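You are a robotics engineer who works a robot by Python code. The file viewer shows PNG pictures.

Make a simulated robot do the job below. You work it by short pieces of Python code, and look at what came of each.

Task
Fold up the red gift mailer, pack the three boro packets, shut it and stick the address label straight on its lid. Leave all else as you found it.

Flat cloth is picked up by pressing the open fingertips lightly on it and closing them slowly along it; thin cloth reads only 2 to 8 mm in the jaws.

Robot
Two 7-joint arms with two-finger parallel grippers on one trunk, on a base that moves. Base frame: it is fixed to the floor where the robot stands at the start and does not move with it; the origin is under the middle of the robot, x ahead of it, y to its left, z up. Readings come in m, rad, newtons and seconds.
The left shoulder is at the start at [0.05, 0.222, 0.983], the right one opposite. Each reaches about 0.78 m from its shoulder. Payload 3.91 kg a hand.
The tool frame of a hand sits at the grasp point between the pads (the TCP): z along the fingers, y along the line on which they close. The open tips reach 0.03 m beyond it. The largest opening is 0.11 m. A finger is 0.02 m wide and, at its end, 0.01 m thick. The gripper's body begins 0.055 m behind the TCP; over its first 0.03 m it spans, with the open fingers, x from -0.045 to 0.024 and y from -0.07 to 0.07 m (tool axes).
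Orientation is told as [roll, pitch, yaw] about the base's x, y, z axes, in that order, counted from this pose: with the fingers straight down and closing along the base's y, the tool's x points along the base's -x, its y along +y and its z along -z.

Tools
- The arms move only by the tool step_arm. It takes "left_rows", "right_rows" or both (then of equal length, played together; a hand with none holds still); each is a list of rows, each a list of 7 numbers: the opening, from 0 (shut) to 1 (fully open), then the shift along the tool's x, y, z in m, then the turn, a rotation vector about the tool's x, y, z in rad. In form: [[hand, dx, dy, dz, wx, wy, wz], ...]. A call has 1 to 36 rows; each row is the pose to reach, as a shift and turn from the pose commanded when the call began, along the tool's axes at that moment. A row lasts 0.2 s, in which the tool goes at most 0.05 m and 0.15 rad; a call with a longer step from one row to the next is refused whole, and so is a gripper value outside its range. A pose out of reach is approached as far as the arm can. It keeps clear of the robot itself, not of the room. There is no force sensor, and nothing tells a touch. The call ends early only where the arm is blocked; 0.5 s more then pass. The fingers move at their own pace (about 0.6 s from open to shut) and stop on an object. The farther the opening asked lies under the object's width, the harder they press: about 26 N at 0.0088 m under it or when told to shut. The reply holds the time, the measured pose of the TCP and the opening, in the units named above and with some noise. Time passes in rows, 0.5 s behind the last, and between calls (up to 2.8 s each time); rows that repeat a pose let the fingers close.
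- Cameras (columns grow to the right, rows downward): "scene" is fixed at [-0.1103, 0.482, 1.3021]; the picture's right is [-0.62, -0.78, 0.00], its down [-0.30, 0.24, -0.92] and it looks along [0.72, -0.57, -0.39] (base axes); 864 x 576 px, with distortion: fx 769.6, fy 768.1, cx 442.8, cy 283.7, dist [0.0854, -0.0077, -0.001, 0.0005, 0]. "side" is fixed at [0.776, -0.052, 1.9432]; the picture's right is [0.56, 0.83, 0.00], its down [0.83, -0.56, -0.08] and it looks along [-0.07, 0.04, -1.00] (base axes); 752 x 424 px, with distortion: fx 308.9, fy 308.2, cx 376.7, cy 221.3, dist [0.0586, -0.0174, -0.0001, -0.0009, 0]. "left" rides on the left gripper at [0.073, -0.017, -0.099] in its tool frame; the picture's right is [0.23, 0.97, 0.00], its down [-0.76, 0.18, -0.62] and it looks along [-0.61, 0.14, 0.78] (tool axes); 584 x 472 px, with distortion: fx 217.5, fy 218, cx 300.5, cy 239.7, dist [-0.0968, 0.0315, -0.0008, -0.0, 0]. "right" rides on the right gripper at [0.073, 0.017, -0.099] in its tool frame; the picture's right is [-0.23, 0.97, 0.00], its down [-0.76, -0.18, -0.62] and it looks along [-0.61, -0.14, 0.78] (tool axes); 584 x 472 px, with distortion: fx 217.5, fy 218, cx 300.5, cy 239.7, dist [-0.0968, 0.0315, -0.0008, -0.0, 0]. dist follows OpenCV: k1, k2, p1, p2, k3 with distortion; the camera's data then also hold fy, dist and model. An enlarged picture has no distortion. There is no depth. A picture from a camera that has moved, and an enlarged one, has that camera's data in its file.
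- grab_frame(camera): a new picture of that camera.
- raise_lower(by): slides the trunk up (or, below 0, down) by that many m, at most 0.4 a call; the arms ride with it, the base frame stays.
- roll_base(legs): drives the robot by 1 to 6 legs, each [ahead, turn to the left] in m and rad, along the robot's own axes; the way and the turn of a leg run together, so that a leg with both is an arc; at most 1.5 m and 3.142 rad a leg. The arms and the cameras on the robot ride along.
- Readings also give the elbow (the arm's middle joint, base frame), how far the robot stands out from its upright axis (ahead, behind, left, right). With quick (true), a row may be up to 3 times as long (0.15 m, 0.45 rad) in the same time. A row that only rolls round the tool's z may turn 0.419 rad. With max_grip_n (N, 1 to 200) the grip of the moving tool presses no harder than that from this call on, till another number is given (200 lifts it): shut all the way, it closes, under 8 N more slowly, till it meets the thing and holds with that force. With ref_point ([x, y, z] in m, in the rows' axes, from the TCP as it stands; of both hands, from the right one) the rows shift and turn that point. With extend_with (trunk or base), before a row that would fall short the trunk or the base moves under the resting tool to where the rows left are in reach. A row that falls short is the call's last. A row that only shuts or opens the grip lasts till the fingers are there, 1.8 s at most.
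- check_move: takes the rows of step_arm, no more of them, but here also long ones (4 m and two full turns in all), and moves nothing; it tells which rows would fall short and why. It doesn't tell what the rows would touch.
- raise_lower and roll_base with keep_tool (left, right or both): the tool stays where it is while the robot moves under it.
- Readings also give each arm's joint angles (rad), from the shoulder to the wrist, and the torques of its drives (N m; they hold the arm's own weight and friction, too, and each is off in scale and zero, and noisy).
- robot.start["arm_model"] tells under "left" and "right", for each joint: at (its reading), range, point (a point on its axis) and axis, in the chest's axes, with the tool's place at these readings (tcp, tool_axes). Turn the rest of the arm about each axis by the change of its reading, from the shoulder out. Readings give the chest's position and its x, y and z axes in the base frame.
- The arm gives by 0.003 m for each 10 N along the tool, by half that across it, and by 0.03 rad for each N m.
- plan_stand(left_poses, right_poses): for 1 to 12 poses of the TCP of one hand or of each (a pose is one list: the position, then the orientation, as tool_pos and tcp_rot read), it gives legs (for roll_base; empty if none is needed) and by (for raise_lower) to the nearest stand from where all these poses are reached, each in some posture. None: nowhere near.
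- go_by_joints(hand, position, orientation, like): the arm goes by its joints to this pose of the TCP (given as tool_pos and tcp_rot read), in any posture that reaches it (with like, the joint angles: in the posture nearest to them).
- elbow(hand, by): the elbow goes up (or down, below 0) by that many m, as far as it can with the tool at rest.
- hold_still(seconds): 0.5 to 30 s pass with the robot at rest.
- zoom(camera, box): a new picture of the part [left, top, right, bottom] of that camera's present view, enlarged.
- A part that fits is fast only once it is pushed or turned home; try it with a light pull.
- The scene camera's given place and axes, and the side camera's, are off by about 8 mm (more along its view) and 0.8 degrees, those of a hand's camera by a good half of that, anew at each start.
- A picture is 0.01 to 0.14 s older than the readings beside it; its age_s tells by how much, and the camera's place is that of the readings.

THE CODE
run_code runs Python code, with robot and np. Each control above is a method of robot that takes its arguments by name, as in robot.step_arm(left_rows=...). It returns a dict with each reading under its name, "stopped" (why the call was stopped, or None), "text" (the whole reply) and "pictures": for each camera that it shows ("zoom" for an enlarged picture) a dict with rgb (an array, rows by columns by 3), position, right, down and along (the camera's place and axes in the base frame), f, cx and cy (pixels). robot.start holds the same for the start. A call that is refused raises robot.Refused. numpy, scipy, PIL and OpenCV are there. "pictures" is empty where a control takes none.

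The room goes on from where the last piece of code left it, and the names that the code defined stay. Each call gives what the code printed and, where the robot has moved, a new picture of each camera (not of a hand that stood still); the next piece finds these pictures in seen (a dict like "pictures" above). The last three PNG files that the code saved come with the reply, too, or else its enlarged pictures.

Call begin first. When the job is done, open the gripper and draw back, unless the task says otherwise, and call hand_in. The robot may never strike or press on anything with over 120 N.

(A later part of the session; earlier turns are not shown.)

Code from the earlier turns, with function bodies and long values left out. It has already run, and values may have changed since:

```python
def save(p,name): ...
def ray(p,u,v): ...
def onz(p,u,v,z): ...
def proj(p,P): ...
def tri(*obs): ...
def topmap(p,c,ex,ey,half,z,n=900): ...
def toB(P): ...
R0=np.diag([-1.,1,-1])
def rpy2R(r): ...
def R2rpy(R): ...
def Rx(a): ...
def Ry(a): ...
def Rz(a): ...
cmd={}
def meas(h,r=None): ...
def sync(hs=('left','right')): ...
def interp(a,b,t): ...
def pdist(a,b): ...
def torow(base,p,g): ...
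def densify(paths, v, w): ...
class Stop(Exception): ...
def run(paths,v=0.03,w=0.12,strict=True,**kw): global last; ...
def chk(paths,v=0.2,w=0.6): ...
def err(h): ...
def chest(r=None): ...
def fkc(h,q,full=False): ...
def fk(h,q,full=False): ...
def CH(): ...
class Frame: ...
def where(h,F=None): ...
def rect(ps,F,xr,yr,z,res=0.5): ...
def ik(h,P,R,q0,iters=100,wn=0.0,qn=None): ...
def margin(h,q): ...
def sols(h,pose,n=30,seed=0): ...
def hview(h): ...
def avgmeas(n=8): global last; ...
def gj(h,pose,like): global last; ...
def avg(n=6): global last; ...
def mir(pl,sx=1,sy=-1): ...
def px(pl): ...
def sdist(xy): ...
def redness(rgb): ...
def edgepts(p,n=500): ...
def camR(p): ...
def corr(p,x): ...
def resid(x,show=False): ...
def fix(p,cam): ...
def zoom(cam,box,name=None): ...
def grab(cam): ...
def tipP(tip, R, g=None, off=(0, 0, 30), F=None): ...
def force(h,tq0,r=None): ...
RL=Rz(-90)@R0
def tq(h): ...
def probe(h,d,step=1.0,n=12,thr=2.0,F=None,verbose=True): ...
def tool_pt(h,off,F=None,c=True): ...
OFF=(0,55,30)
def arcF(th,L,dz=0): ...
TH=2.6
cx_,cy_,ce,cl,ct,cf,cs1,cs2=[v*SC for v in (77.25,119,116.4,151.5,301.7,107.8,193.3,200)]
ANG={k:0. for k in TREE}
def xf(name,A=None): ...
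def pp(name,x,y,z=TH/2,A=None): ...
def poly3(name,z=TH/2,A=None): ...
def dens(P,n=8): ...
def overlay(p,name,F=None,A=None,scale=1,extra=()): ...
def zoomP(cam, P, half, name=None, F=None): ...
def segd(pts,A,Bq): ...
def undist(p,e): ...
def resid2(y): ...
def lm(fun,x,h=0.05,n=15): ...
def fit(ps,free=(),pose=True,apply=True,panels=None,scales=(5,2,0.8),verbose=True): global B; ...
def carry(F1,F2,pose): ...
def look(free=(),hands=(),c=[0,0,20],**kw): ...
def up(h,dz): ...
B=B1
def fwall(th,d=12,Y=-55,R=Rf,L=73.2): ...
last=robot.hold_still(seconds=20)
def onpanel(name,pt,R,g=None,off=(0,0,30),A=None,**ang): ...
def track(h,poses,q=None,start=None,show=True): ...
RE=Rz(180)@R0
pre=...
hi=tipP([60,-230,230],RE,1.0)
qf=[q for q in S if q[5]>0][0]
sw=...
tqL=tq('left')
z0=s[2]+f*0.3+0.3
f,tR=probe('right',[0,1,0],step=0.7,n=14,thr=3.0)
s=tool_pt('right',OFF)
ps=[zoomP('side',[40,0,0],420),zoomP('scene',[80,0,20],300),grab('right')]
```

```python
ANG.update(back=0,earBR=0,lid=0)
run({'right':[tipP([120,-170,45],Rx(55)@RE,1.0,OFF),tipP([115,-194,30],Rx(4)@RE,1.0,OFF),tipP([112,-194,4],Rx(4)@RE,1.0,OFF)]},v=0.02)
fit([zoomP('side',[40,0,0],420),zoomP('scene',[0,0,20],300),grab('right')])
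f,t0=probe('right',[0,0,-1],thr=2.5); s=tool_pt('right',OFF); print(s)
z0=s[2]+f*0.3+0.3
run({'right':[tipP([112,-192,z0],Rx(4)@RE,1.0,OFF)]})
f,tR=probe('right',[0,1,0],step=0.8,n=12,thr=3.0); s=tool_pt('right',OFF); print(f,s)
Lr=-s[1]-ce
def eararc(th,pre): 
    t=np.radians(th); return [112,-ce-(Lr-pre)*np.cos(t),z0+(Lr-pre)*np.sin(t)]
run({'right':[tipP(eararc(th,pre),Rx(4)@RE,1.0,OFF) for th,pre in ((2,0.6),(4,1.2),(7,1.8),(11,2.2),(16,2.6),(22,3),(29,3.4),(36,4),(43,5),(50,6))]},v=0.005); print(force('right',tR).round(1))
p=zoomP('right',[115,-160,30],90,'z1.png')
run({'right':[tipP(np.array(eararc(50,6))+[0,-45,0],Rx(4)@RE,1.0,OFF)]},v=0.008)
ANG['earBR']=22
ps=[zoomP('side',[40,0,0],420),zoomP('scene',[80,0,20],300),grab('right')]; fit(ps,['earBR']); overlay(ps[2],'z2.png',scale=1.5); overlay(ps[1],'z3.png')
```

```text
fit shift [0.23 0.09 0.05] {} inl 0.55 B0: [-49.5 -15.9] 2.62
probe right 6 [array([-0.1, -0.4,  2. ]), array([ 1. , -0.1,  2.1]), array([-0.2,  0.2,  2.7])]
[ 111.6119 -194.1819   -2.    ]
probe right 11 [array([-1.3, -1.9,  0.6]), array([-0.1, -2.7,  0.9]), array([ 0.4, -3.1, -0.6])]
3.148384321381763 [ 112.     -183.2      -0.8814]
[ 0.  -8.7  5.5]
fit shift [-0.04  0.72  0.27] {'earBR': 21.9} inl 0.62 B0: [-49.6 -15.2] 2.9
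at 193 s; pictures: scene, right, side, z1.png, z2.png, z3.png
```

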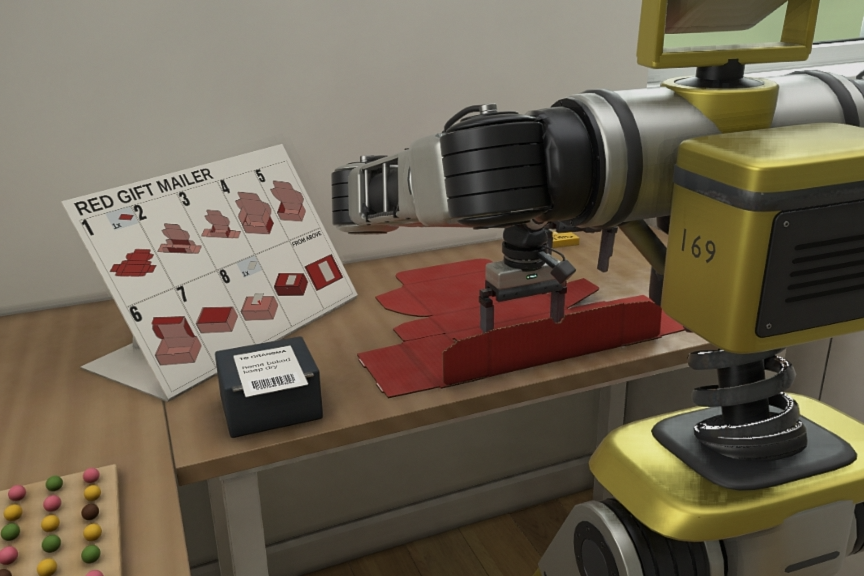

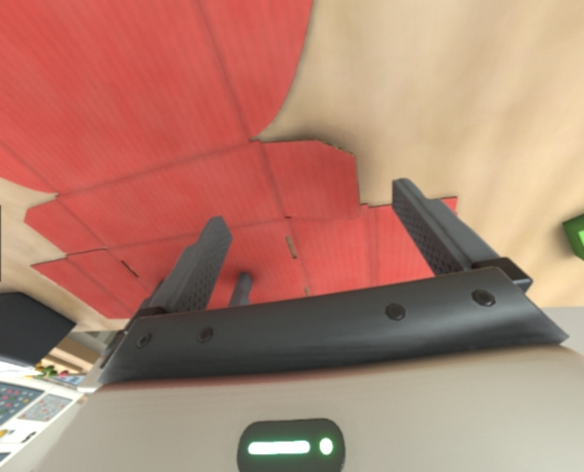

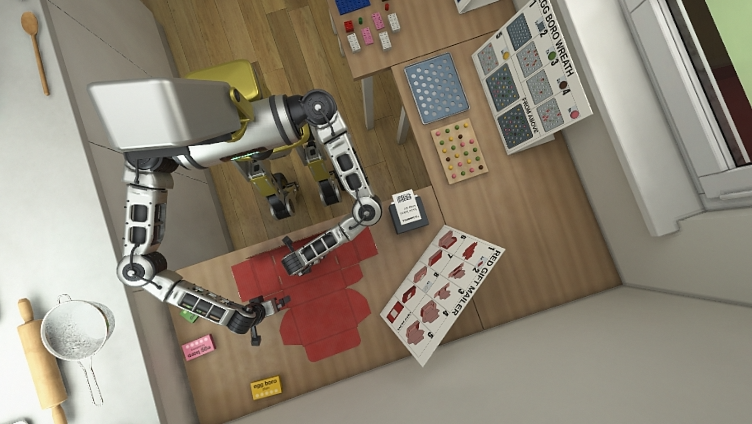

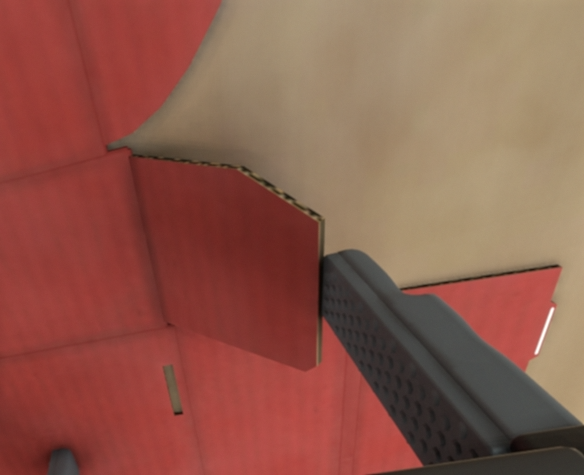

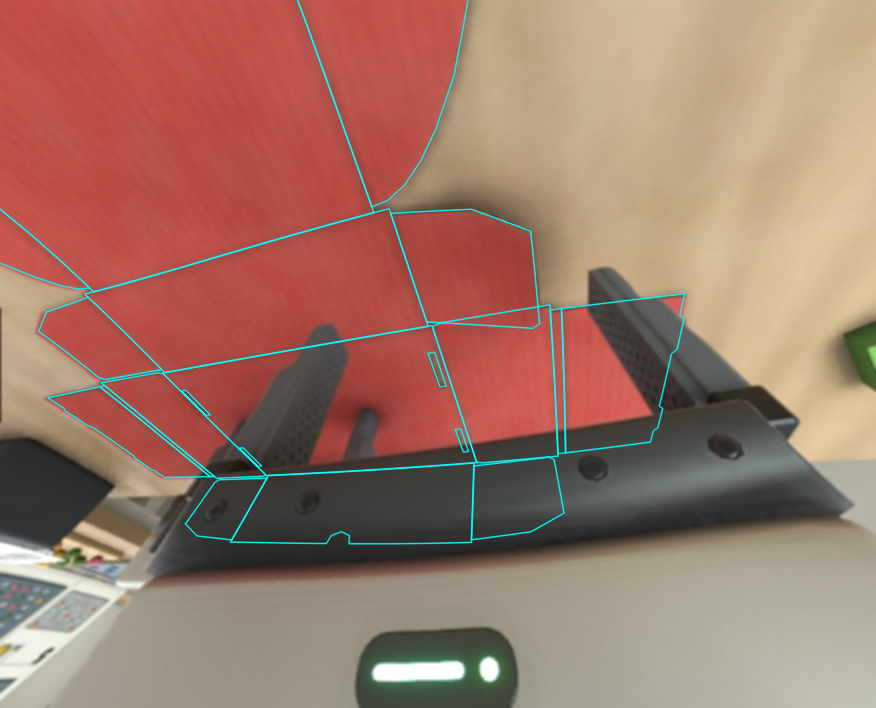

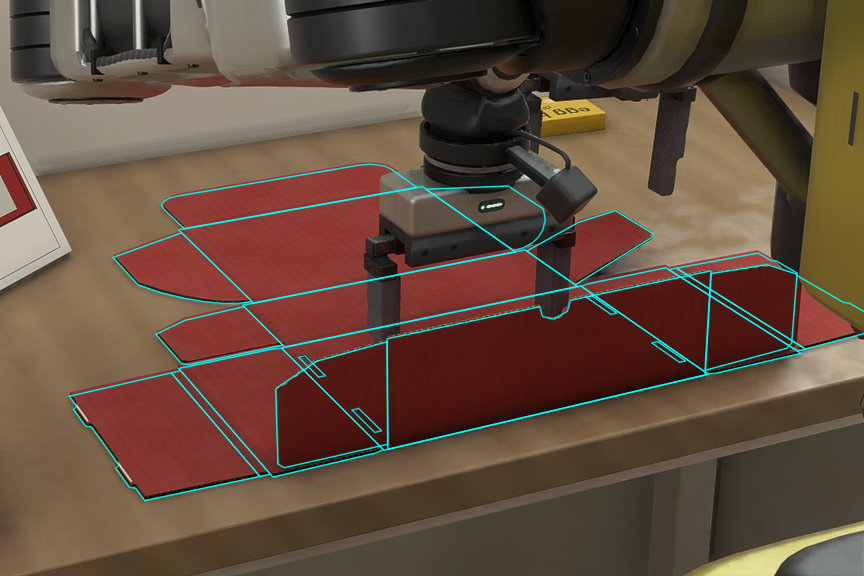

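```python
run({'right':[tipP([135,-225,40],Rx(50)@RE,1.0,OFF),tipP([135,-215,13],Rx(73)@RE,1.0,OFF)]},v=0.015)
run({'left':[up('left',30),tipP([0,15,100],R0,0.6),tipP([-40,20,105],Rz(-50)@R0,0.4),tipP([-78,28,105],RL,0.4)]},v=0.02)
ps=[zoomP('side',[40,0,0],420),zoomP('scene',[0,0,20],300),grab('left')]; fit(ps,['front'])
Pg=onpanel('front',[-112,28,TH/2],Ry(-90)@RL,0.4)
print(B.inv(Pg[0]),np.degrees(R2rpy(B.R.T@Pg[1])))
run({'left':[Pg]},v=0.012)
p=zoomP('left',[-77,28,60],60,'z1.png')
```

```text
fit shift [ 0.49 -0.24 -0.07] {'front': 91.1} inl 0.6 B0: [-49.1 -15.4] 2.83
[-75.3816  28.      66.678 ] [ -1.0768   0.     -90.    ]
at 201 s; pictures: scene, right, left, side, z1.png
```

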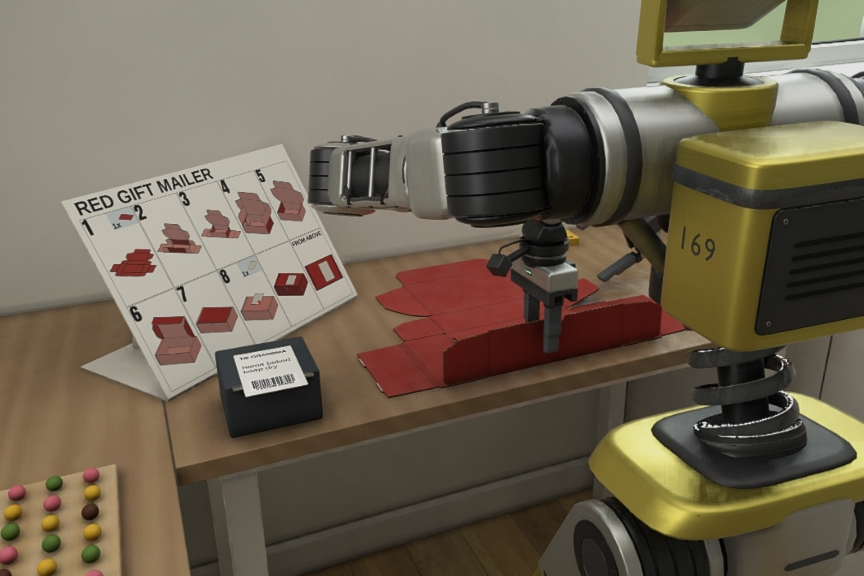

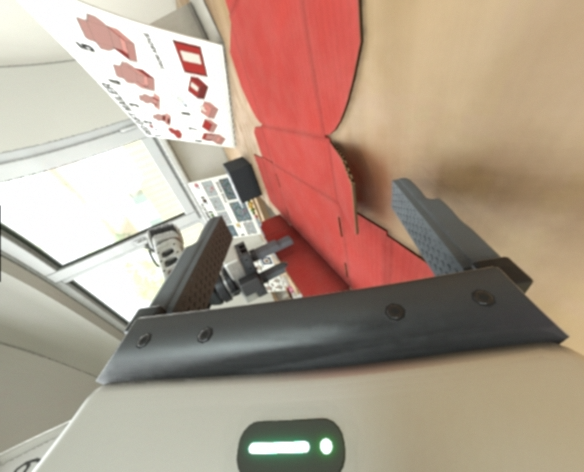

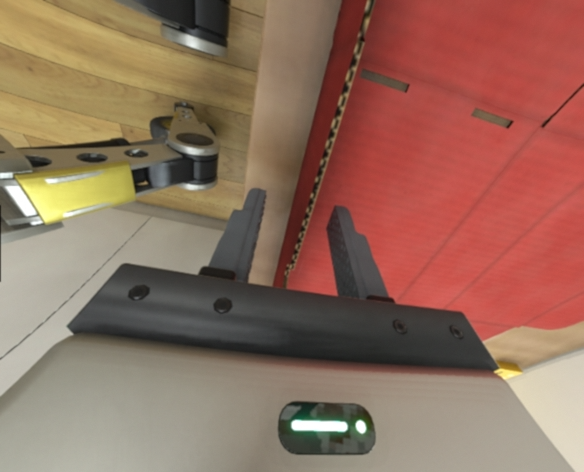

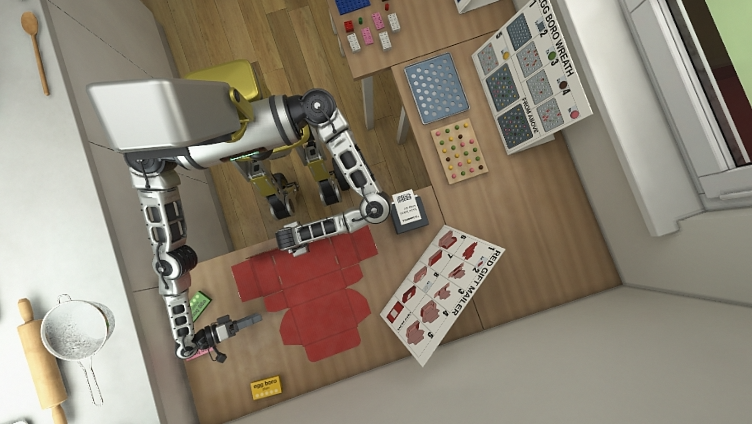

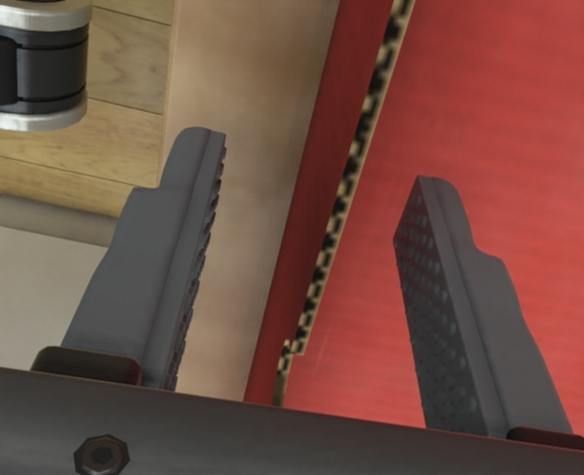

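```python
def setgrip(h,g,n=3,**kw):
    return run({h:[(cmd[h][0],cmd[h][1],g)]*n},**kw)
def about(pose,pt,Rb,dp=(0,0,0),F=None,g=None):
    F=F or B; c=F.P(pt); D=F.R@Rb@F.R.T
    return (c+D@(pose[0]-c)+F.R@np.array(dp,float)/1000,D@pose[1],g)
setgrip('left',0.0); print(last['left_width'])
Pg=cmd['left']
run({'left':[about(Pg,[-cx_,0,0],Ry(5),[1,0,50])]},v=0.008)
p=zoom('right',[250,60,480,246],'z1.png'); p=zoomP('scene',[80,0,20],300,'z2.png')
```

```text
0.0028
at 204 s; pictures: scene, left, side, z1.png, z2.png
```

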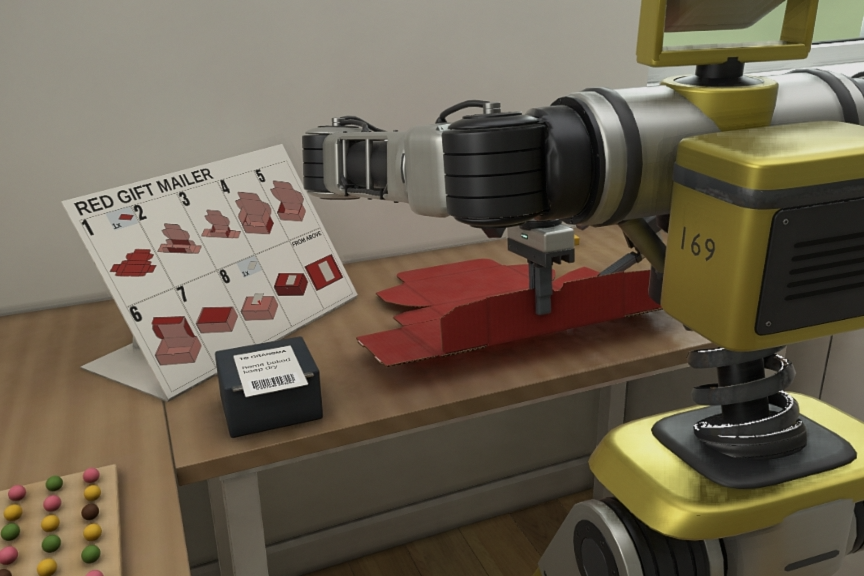

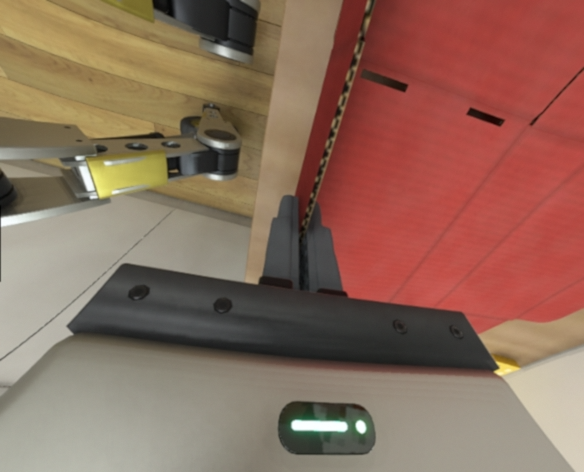

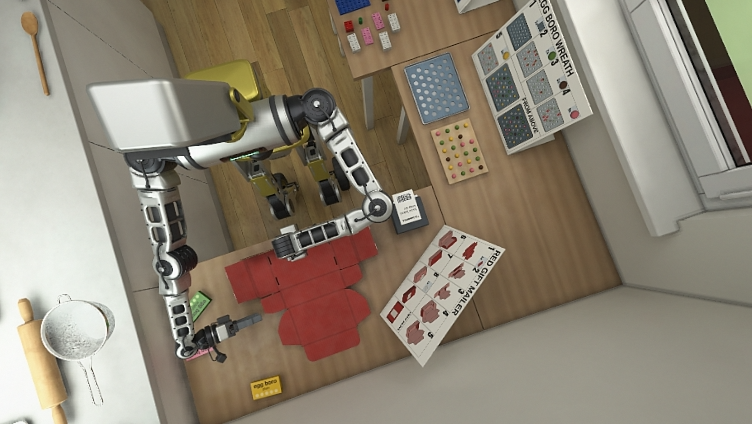

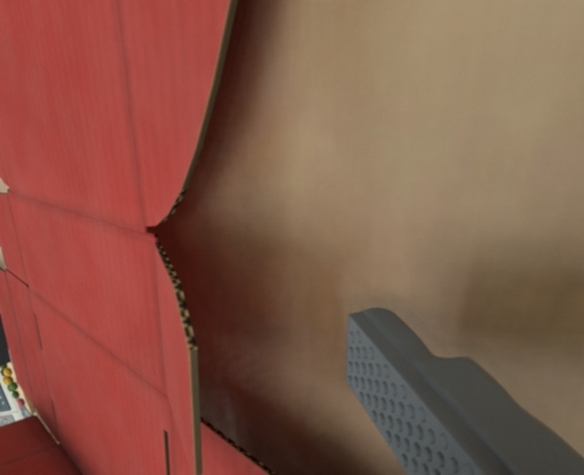

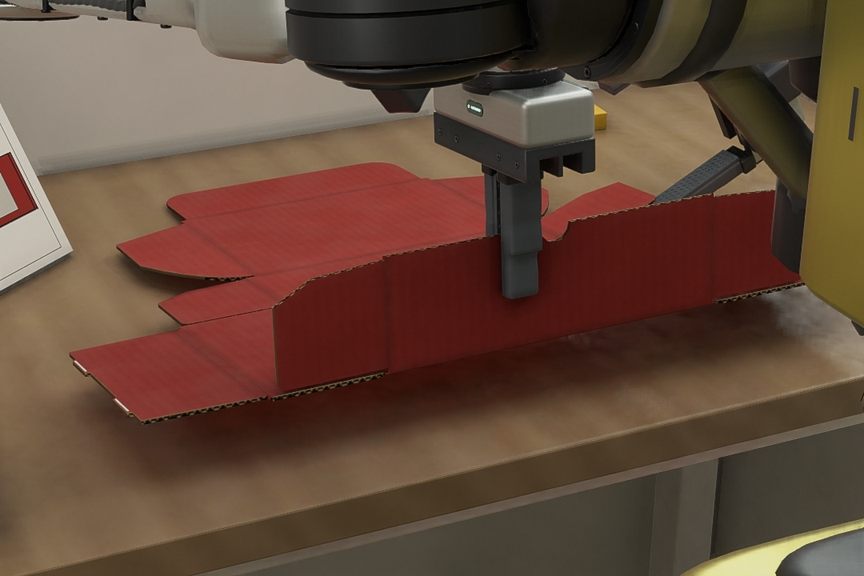

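```python
def onplane(p,u,v,axis,val,F=None):
    F=F or B; o,d=ray(p,u,v); o=F.inv(o); d=F.R.T@d; return o+d*(val-o[axis])/d[axis]
p=zoom('right',[250,60,480,246]); c=onplane(p,155,232,1,-115.5); print(c)
assert c[2]>15
tR=tq('right')
run({'right':[tipP([135,-190,11.5],Rx(73)@RE,1.0,OFF),tipP([135,-108,11.5],Rx(73)@RE,1.0,OFF)]},v=0.008); print(force('right',tR).round(1))
run({'left':[about(Pg,[-cx_,0,0],Ry(-3),[0,0,0.5])]},v=0.006)
setgrip('left',0.4)
run({'left':[up('left',70),tipP([-40,20,105],Rz(-50)@R0,0.6),tipP([5,15,100],R0,1.0),tipP([5,15,15],R0,1.0)]},v=0.02)
tqL=tq('left'); run({'left':[tipP([5,15,-5],R0)]},v=0.003); print(force('left',tqL).round(1),force('right',tR).round(1))
ANG['back']=11
ps=[zoomP('side',[40,0,0],420),zoomP('scene',[80,0,20],300),grab('right')]; fit(ps,['back','earBR','lid']); overlay(ps[2],'z2.png',scale=1.5); overlay(ps[1],'z3.png')
```

```text
[ 148.0779 -115.5      19.8614]
[ -1.9 -14.2   8.4]
[-3.2  2.7 19.7] [ -0.7 -13.7   6.6]
fit shift [-1.33 -0.12  0.17] {'back': 2.9, 'earBR': 30.5, 'lid': 13.9} inl 0.35 B0: [-50.4 -15.6] 3.0
at 218 s; pictures: scene, right, left, side, z2.png, z3.png
```

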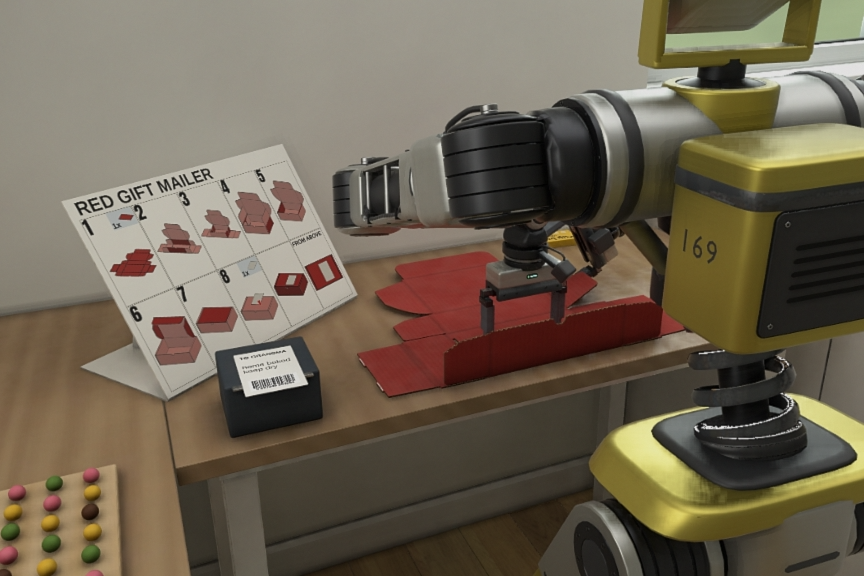

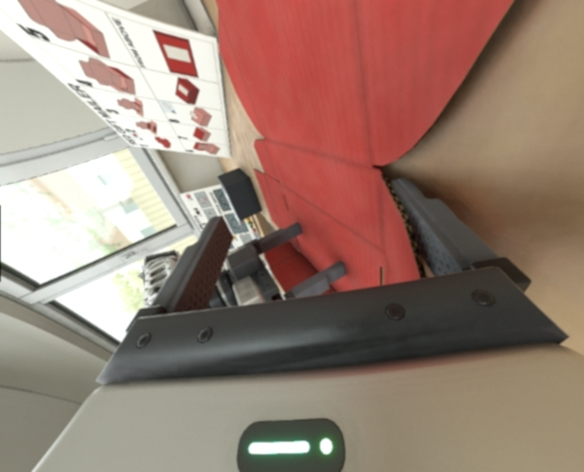

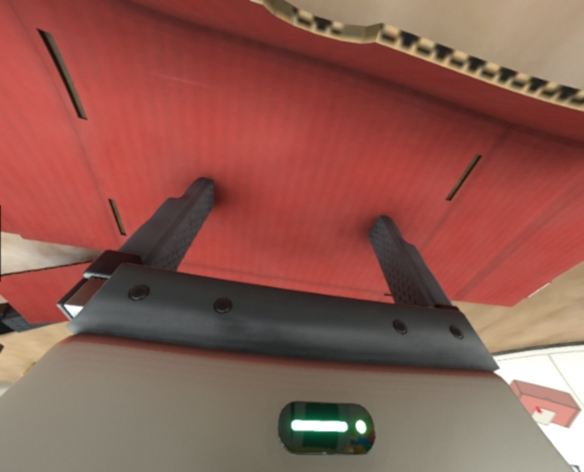

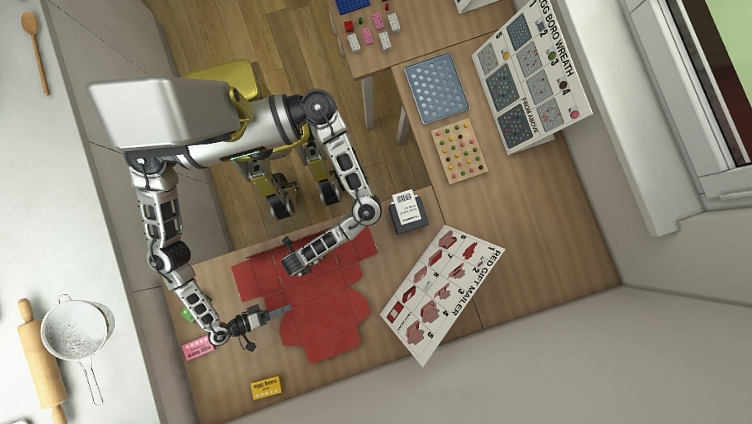

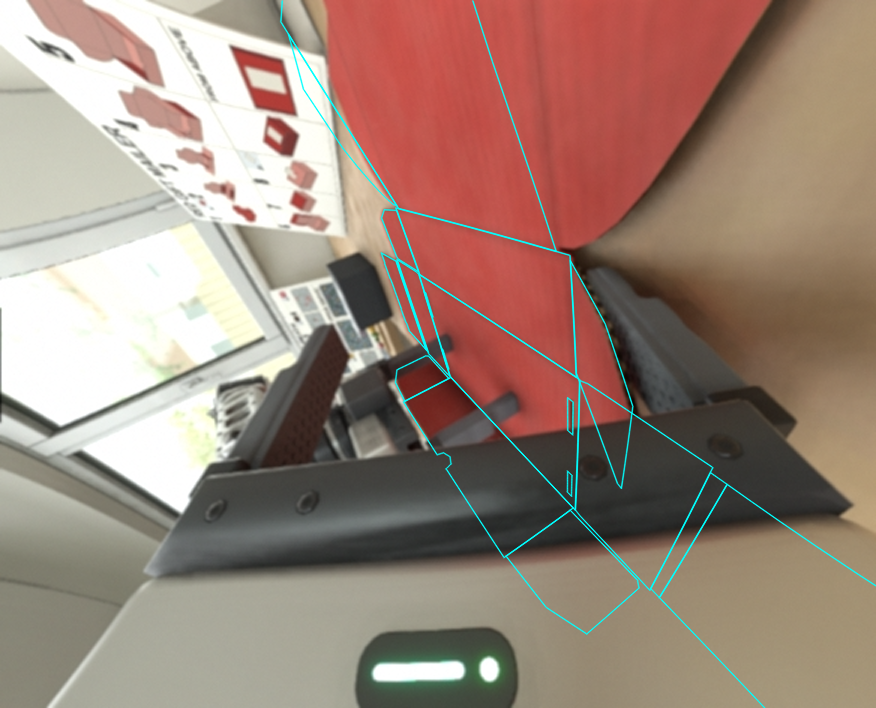

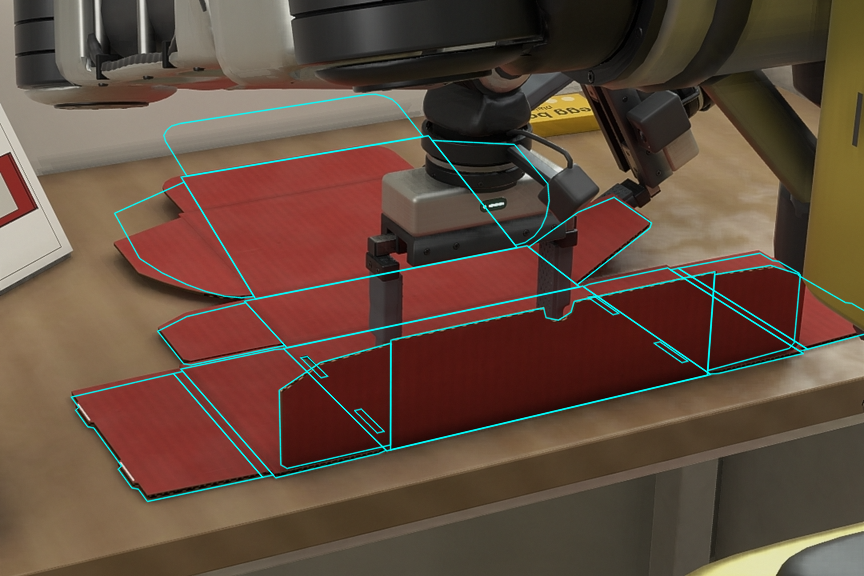

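```python
print(tool_pt('right',OFF),tool_pt('right',OFF,c=False),err('right'),where('right'),last['right_joint angles'],tq('right')-tR)
p=zoom('right',[340,130,520,276],'z1.png'); p=zoom('left',[0,220,130,325],'z2.png'); p=zoomP('side',[130,-200,20],200,'z3.png')
```

```text
[ 136.0203 -108.2735   11.5   ] [ 138.3064 -125.0879    7.7142] (array([ 0.8231, -4.9889, -2.5057]), array([-0.1904,  0.0473, -0.0062])) (array([ 138.1, -125.5,   70.4]), array([-61.8,   0.2, 179.5]), 0.1087) [1.038, 0.436, -1.192, 0.658, -0.848, 1.304, -0.199] [-6.68 -5.59 -0.05  4.84  0.18 -0.14 -0.04]
at 218 s; pictures: z1.png, z2.png, z3.png
```

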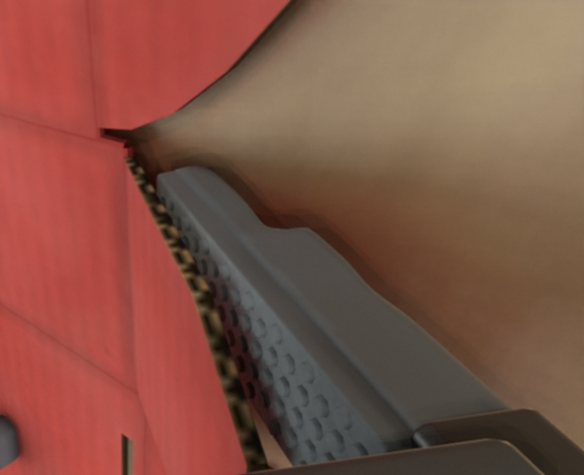

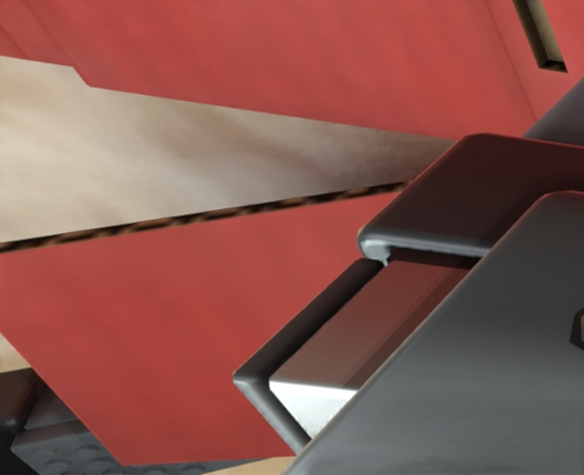

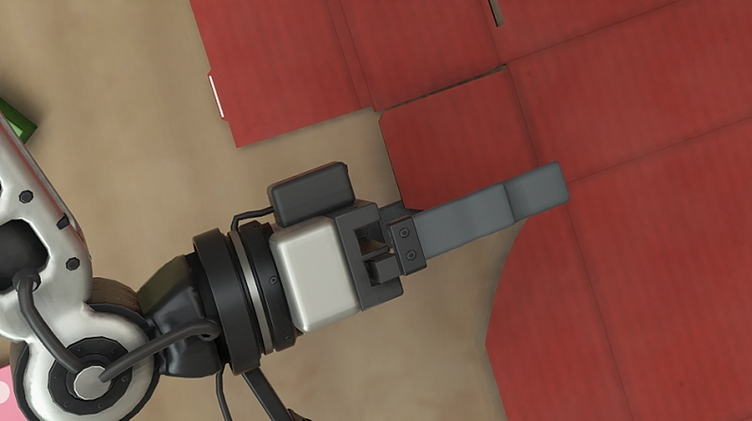

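```python
def rep(h,off,t0): print(tool_pt(h,off).round(1),tool_pt(h,off,c=False).round(1),err(h)[1].round(3),(tq(h)-t0).round(2),np.round(last[h+'_joint angles'],2),last['chest position'][2])
print(last['text'])
rep('right',OFF,tR)
for y,z in ((-112,12.5),(-118,13),(-126,13),(-135,13)):
    run({'right':[tipP([135,y,z],Rx(73)@RE,1.0,OFF)]},v=0.003); rep('right',OFF,tR)
```

```text
time: 217.9
left_tool_pos: [0.6785, -0.2963, 0.7731]
left_tcp_rot: [0.001, -0.001, -0.263]
left_width: 0.1095
left_joint angles: [1.239, 0.22, -1.684, 1.473, 1.262, -1.361, 1.349]
left_joint torques: [6.16, -0.77, 1.72, -0.15, -0.63, 0.81, -0.15]
left_elbow: [0.6698, -0.016, 1.0276]
right_tool_pos: [0.7697, -0.4651, 0.8102]
right_tcp_rot: [-1.078, 0.004, 2.875]
right_width: 0.1087
right_joint angles: [1.038, 0.436, -1.192, 0.658, -0.848, 1.304, -0.199]
right_joint torques: [7.12, -4.96, 1.12, 5.72, 0.87, 0.16, -0.04]
right_elbow: [0.4566, -0.5767, 0.9884]
left joints allow a turn about the tool's z of: [4.363, -1.745]
trunk travel left (down, up): [-0.368, 0.115]
robot x, y, heading: [0.2789, -0.1731, -0.304]
stands out: [0.662, 0.293, 0.327, 0.396]
chest position: [0.2755, -0.1711, 1.1251]
chest axes: [[0.9531, -0.3026, 0.0026], [0.3026, 0.9531, 0.0005], [-0.0026, 0.0003, 1.0]]
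[ 136.  -108.3   11.5] [ 138.3 -125.1    7.7] [-0.19   0.047 -0.006] [-6.68 -5.59 -0.05  4.84  0.18 -0.14 -0.04] [ 1.04  0.44 -1.19  0.66 -0.85  1.3  -0.2 ] 1.1251
[ 135.  -112.    12.5] [ 137.4 -125.5    9.7] [-0.185  0.039 -0.007] [-5.36 -3.12  0.79  3.68  0.11  0.27  0.05] [ 1.04  0.44 -1.19  0.66 -0.84  1.31 -0.21] 1.1255
[ 135. -118.   13.] [ 136.9 -124.1    8.7] [-0.172  0.029 -0.005] [-3.64 -0.62  0.94  2.28 -0.15  0.6   0.25] [ 1.03  0.44 -1.18  0.66 -0.83  1.31 -0.22] 1.1255
[ 135. -126.   13.] [ 134.9 -129.6    9.6] [-0.156  0.036 -0.003] [-0.69  1.21  2.06  0.27 -0.33 -0.07  0.06] [ 1.03  0.44 -1.17  0.64 -0.82  1.34 -0.23] 1.1255
[ 135. -135.   13.] [ 133.  -141.2   10.4] [-0.159  0.039 -0.003] [ 0.   -0.11  2.85  1.66  0.05 -0.07  0.  ] [ 1.03  0.46 -1.17  0.63 -0.82  1.36 -0.24] 1.1255
at 221 s; pictures: scene, right, side
```

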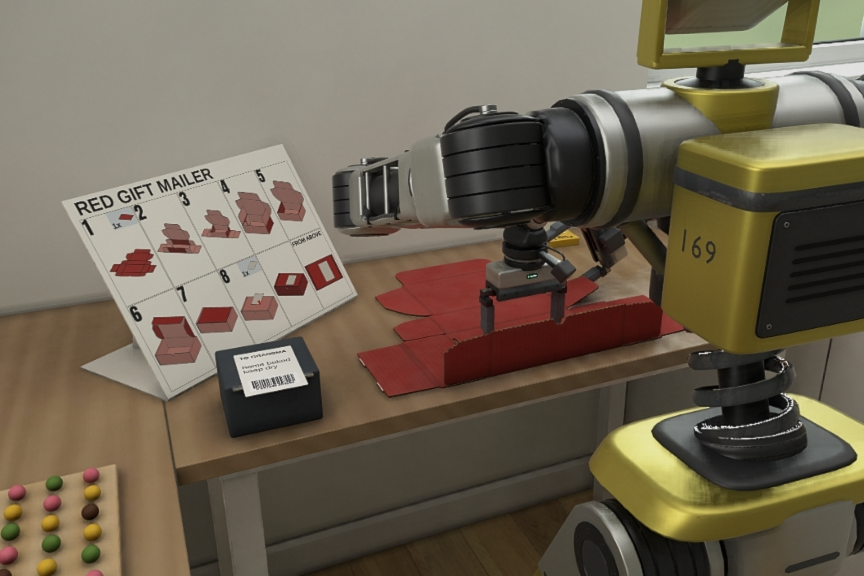

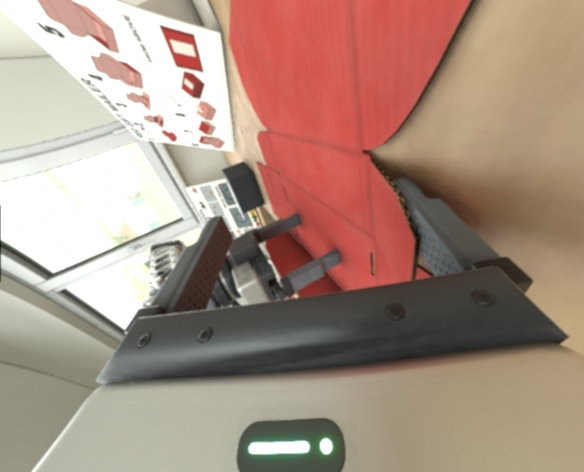

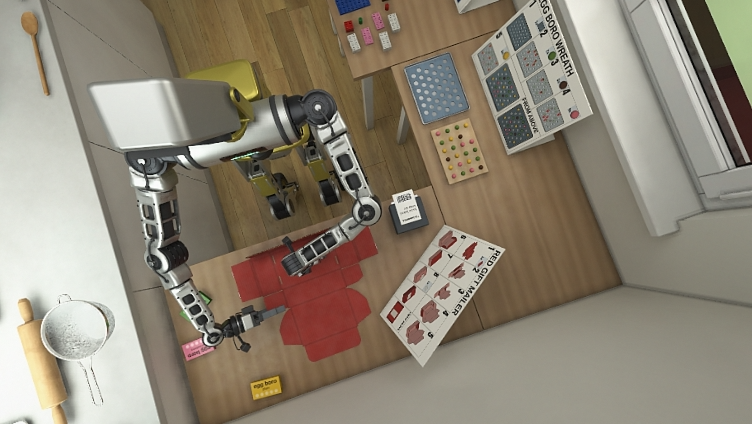

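```python
KNOWN=('time','left_','right_','trunk travel','robot x','stands out','chest','left joints allow','right joints allow')
_run=run
def run(paths,v=0.03,w=0.12,strict=True,tol=(7,0.045),**kw):
    r=_run(paths,v,w,strict,**kw)
    odd=[l for l in r['text'].split('\n') if l and not l.startswith(KNOWN)]
    if odd: print('NOTE:',odd)
    for h in paths:
        e,a=err(h)
        if np.linalg.norm(e)>tol[0] or np.linalg.norm(a)>tol[1]: print('DEV',h,(B.R.T@e).round(1),(B.R.T@a).round(3))
    return r
sync(['right'])
run({'right':[(cmd['right'][0]+B.R@[0,-0.006,0.003],cmd['right'][1])],'left':[up('left',35)]},v=0.01)
last=robot.raise_lower(by=-0.05,keep_tool='both'); print(last['text']); sync()
run({'right':[tipP([133,-150,12.5],Rx(73)@RE,1.0,OFF)]},v=0.005,w=0.05); rep('right',OFF,tR)
ANG.update(back=0,lid=0,earBR=22)
ps=[zoomP('side',[40,0,0],420),zoomP('scene',[0,0,20],300),grab('left'),grab('right')]; fit(ps,['front','earBR']); overlay(ps[1],'z3.png')
```

```text
time: 223.9
left_tool_pos: [0.6788, -0.2955, 0.8011]
left_tcp_rot: [-0.003, 0.003, -0.263]
left_width: 0.1099
left_joint angles: [1.37, 0.257, -1.611, 1.592, 1.375, -1.482, 1.393]
left_joint torques: [12.25, -0.96, 5.77, 1.38, -0.13, 0.11, -0.09]
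left_elbow: [0.6836, -0.0101, 1.0192]
right_tool_pos: [0.761, -0.4872, 0.8159]
right_tcp_rot: [-1.11, 0.003, 2.88]
right_width: 0.1096
right_joint angles: [1.08, 0.564, -1.171, 0.82, -0.817, 1.34, -0.103]
right_joint torques: [12.7, 0.84, 4.04, 2.52, 0.79, 0.2, -0.02]
right_elbow: [0.4395, -0.6061, 0.9586]
trunk travel left (down, up): [-0.318, 0.165]
robot x, y, heading: [0.2789, -0.1732, -0.304]
stands out: [0.661, 0.293, 0.333, 0.432]
chest position: [0.277, -0.1722, 1.0789]
chest axes: [[0.9531, -0.3027, 0.0001], [0.3027, 0.9531, 0.0], [-0.0001, 0.0, 1.0]]
[ 133.  -150.    12.5] [ 131.8 -150.1   11.8] [0.004 0.004 0.001] [-0.19  0.16  2.24  2.15  0.04 -0.17  0.05] [ 1.04  0.5  -1.1   0.63 -0.71  1.48 -0.24] 1.0789
fit shift [ 0.03 -0.46 -0.08] {'front': 89.1, 'earBR': 21.9} inl 0.49 B0: [-50.3 -16. ] 2.92
at 225 s; pictures: scene, right, left, side, z3.png
```

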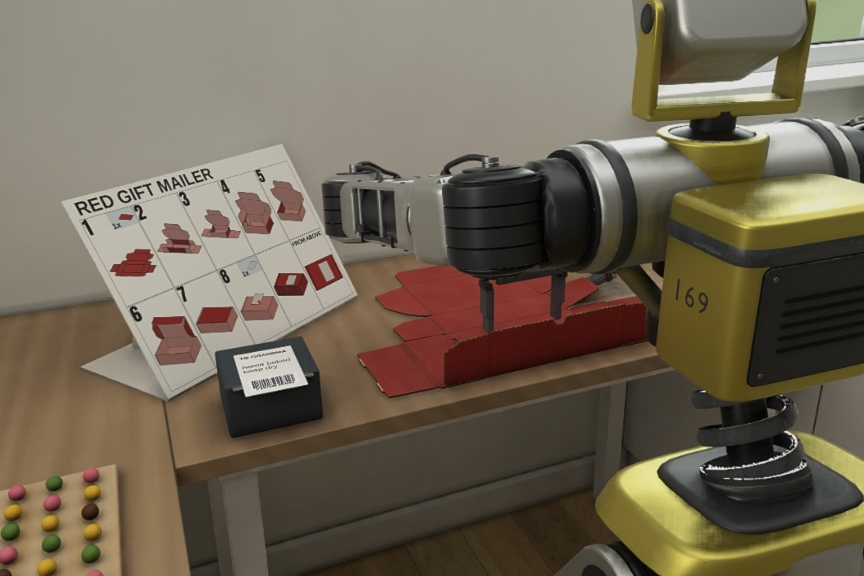

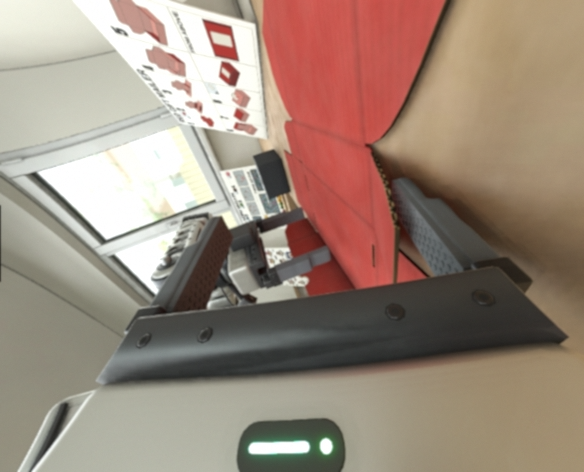

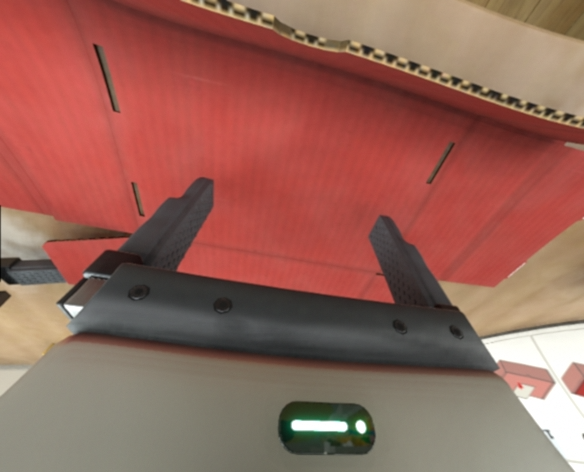

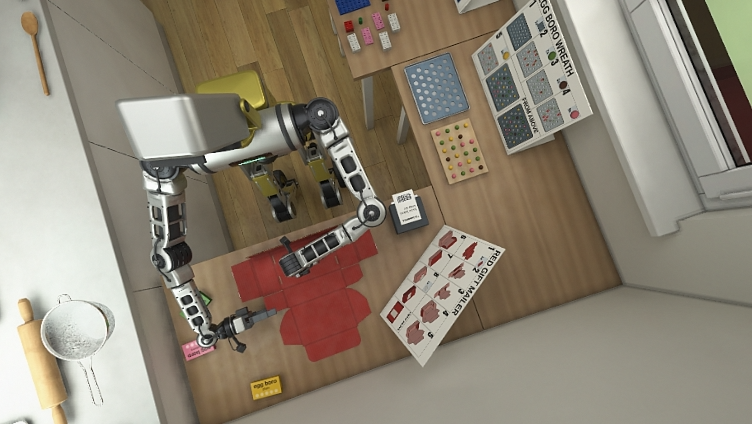

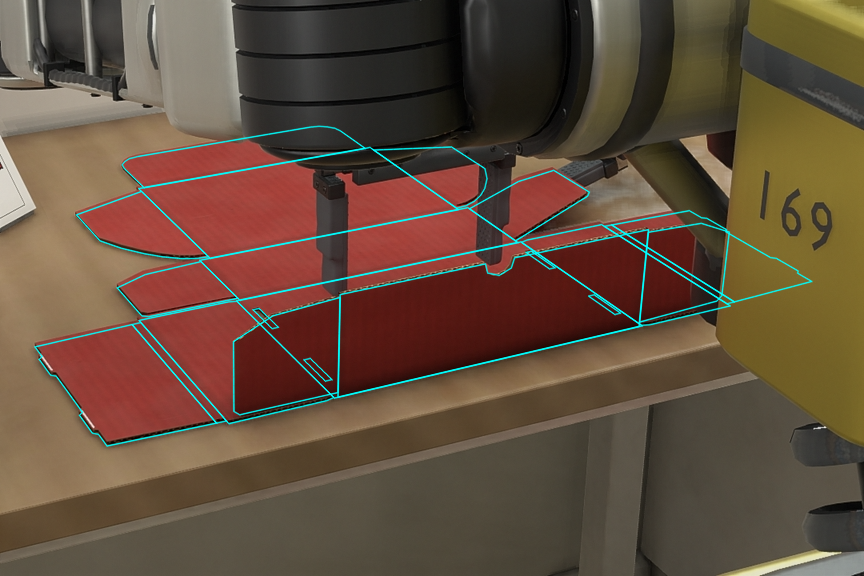

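```python
run({'left':[tipP([0,15,100],R0,0.6),tipP([-40,20,105],Rz(-50)@R0,0.4),tipP([-78,28,105],RL,0.4),onpanel('front',[-112,28,TH/2],Ry(-90)@RL,0.4)]},v=0.018)
setgrip('left',0.0); Pg=cmd['left']
run({'left':[about(Pg,[-cx_,0,0],Ry(6),[1,0,50])]},v=0.008)
tR=tq('right')
run({'right':[tipP([134,-107,12],Rx(73)@RE,1.0,OFF)]},v=0.005); rep('right',OFF,tR); print(force('right',tR).round(1))
run({'left':[about(Pg,[-cx_,0,0],Ry(0),[0,0,0.5])]},v=0.006)
setgrip('left',0.4)
run({'left':[up('left',70),tipP([-40,20,105],Rz(-50)@R0,0.6),tipP([5,15,100],R0,1.0),tipP([5,15,18],R0,1.0)]},v=0.02)
tqL=tq('left'); run({'left':[tipP([5,15,-5],R0)]},v=0.003); print(force('left',tqL).round(1),force('right',tR).round(1))
ANG.update(back=11,lid=-3)
ps=[zoomP('side',[40,0,0],420),zoomP('scene',[80,0,20],300),grab('right')]; fit(ps,['back','earBR'],scales=(2,0.8)); overlay(ps[2],'z2.png',scale=1.5); overlay(ps[1],'z3.png')
```

```text
[ 134. -107.   12.] [ 132.8 -105.5   12.2] [0.003 0.003 0.003] [-0.3   0.19  0.04  0.48  0.   -0.09  0.07] [ 1.02  0.5  -1.11  0.77 -0.72  1.35 -0.17] 1.0755
[-0.4 -0.5  0.2]
DEV left [-0.2 -1.7  8.6] [-0.    -0.003 -0.001]
[-3.6  2.3 16.5] [-0.  -1.7 -4.9]
fit shift [-0.51  0.53  0.32] {'back': 12.2, 'earBR': 20.5} inl 0.33 B0: [-50.9 -15.5] 3.24
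at 246 s; pictures: scene, right, left, side, z2.png, z3.png
```

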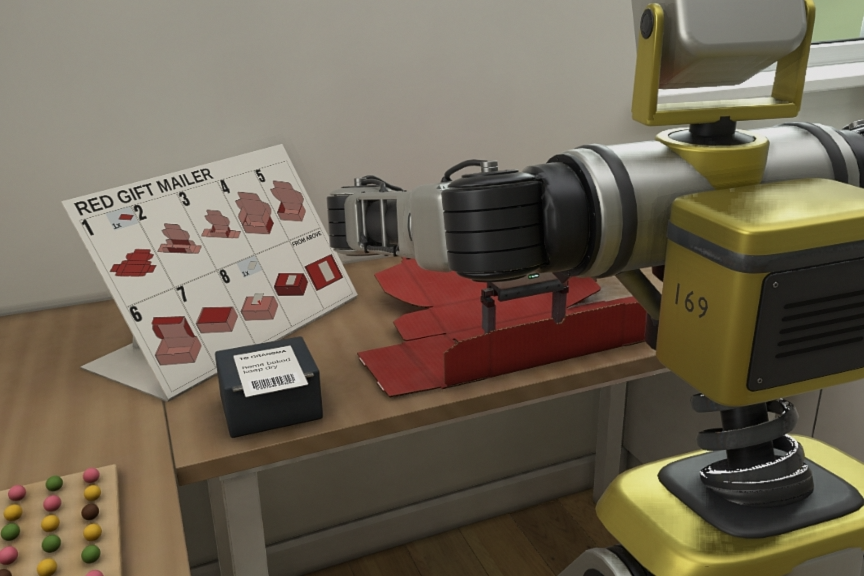

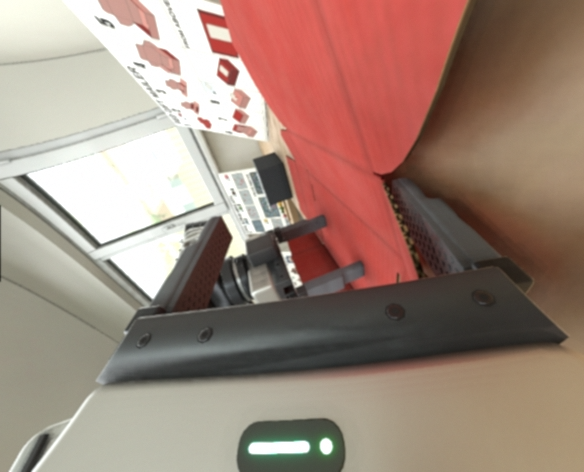

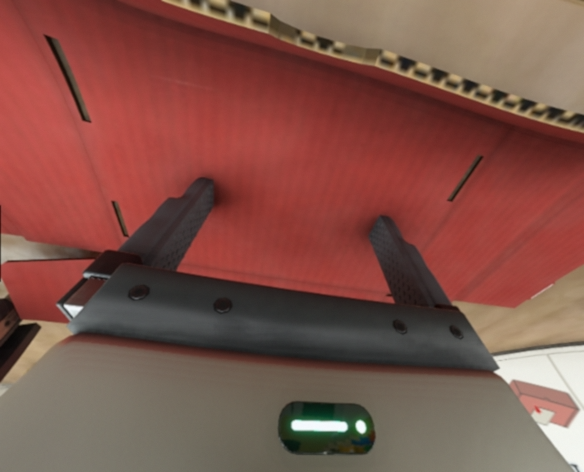

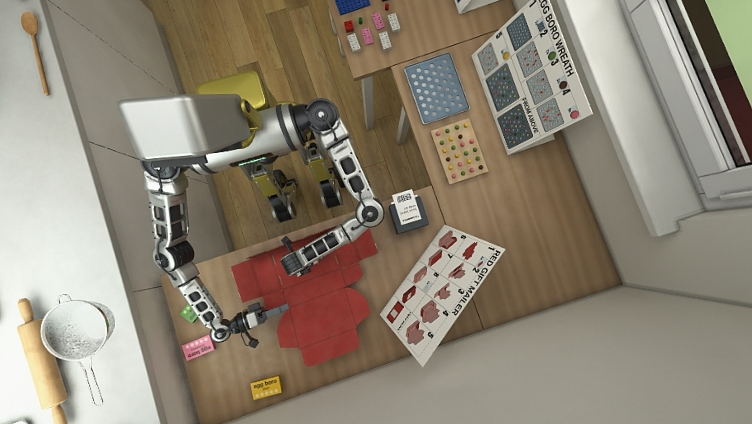

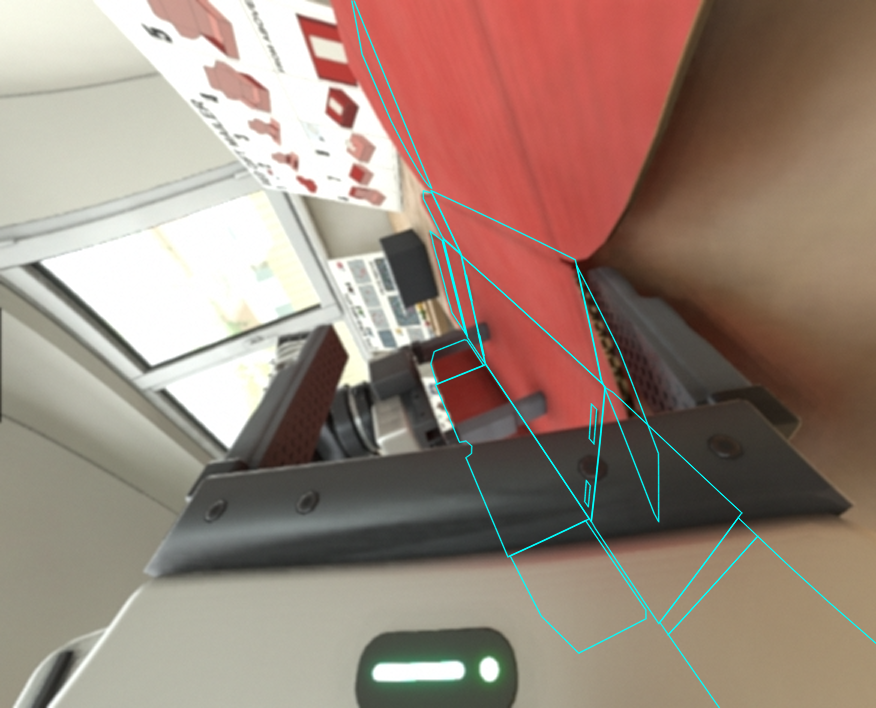

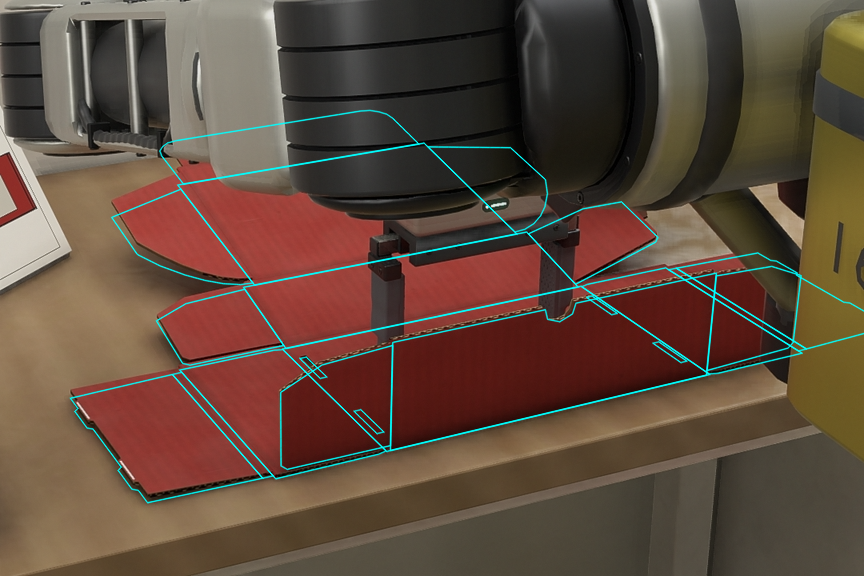

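```python
def bw(b,ip,t,g,r=58.6,Y=-107): return onpanel('back',[cx_+r,Y,0],Rz(ip)@Rx(t)@RE,g,(0,55*g,30),back=b)
sw=[bw(18,0,73,1),bw(28,3,74,1),bw(38,6,75,1),bw(48,10,76,1),bw(56,13,77,0.9),bw(63,15,77,0.8),bw(70,17,78,0.7),bw(76,19,78,0.6),bw(82,20,78,0.55),bw(90,20,78,0.55)]
print(chk({'right':sw}))
run({'right':sw[:4]},v=0.004,w=0.05); print(force('right',tR).round(1))
ANG.update(back=46,lid=-3,earBR=24)
ps=[zoomP('side',[40,0,0],420),zoomP('scene',[80,0,60],330),grab('right')]; fit(ps,['back','earBR','lid'],scales=(3,0.8)); overlay(ps[2],'z2.png',scale=1.5); overlay(ps[1],'z3.png')
```

```text
every row is in reach
[ 0.9 -1.7 -4.9]
fit shift [-0.77 -0.04 -0.23] {'back': 49.4, 'earBR': 21.8, 'lid': -2.8} inl 0.35 B0: [-51.6 -15.6] 3.01
at 251 s; pictures: scene, right, side, z2.png, z3.png
```

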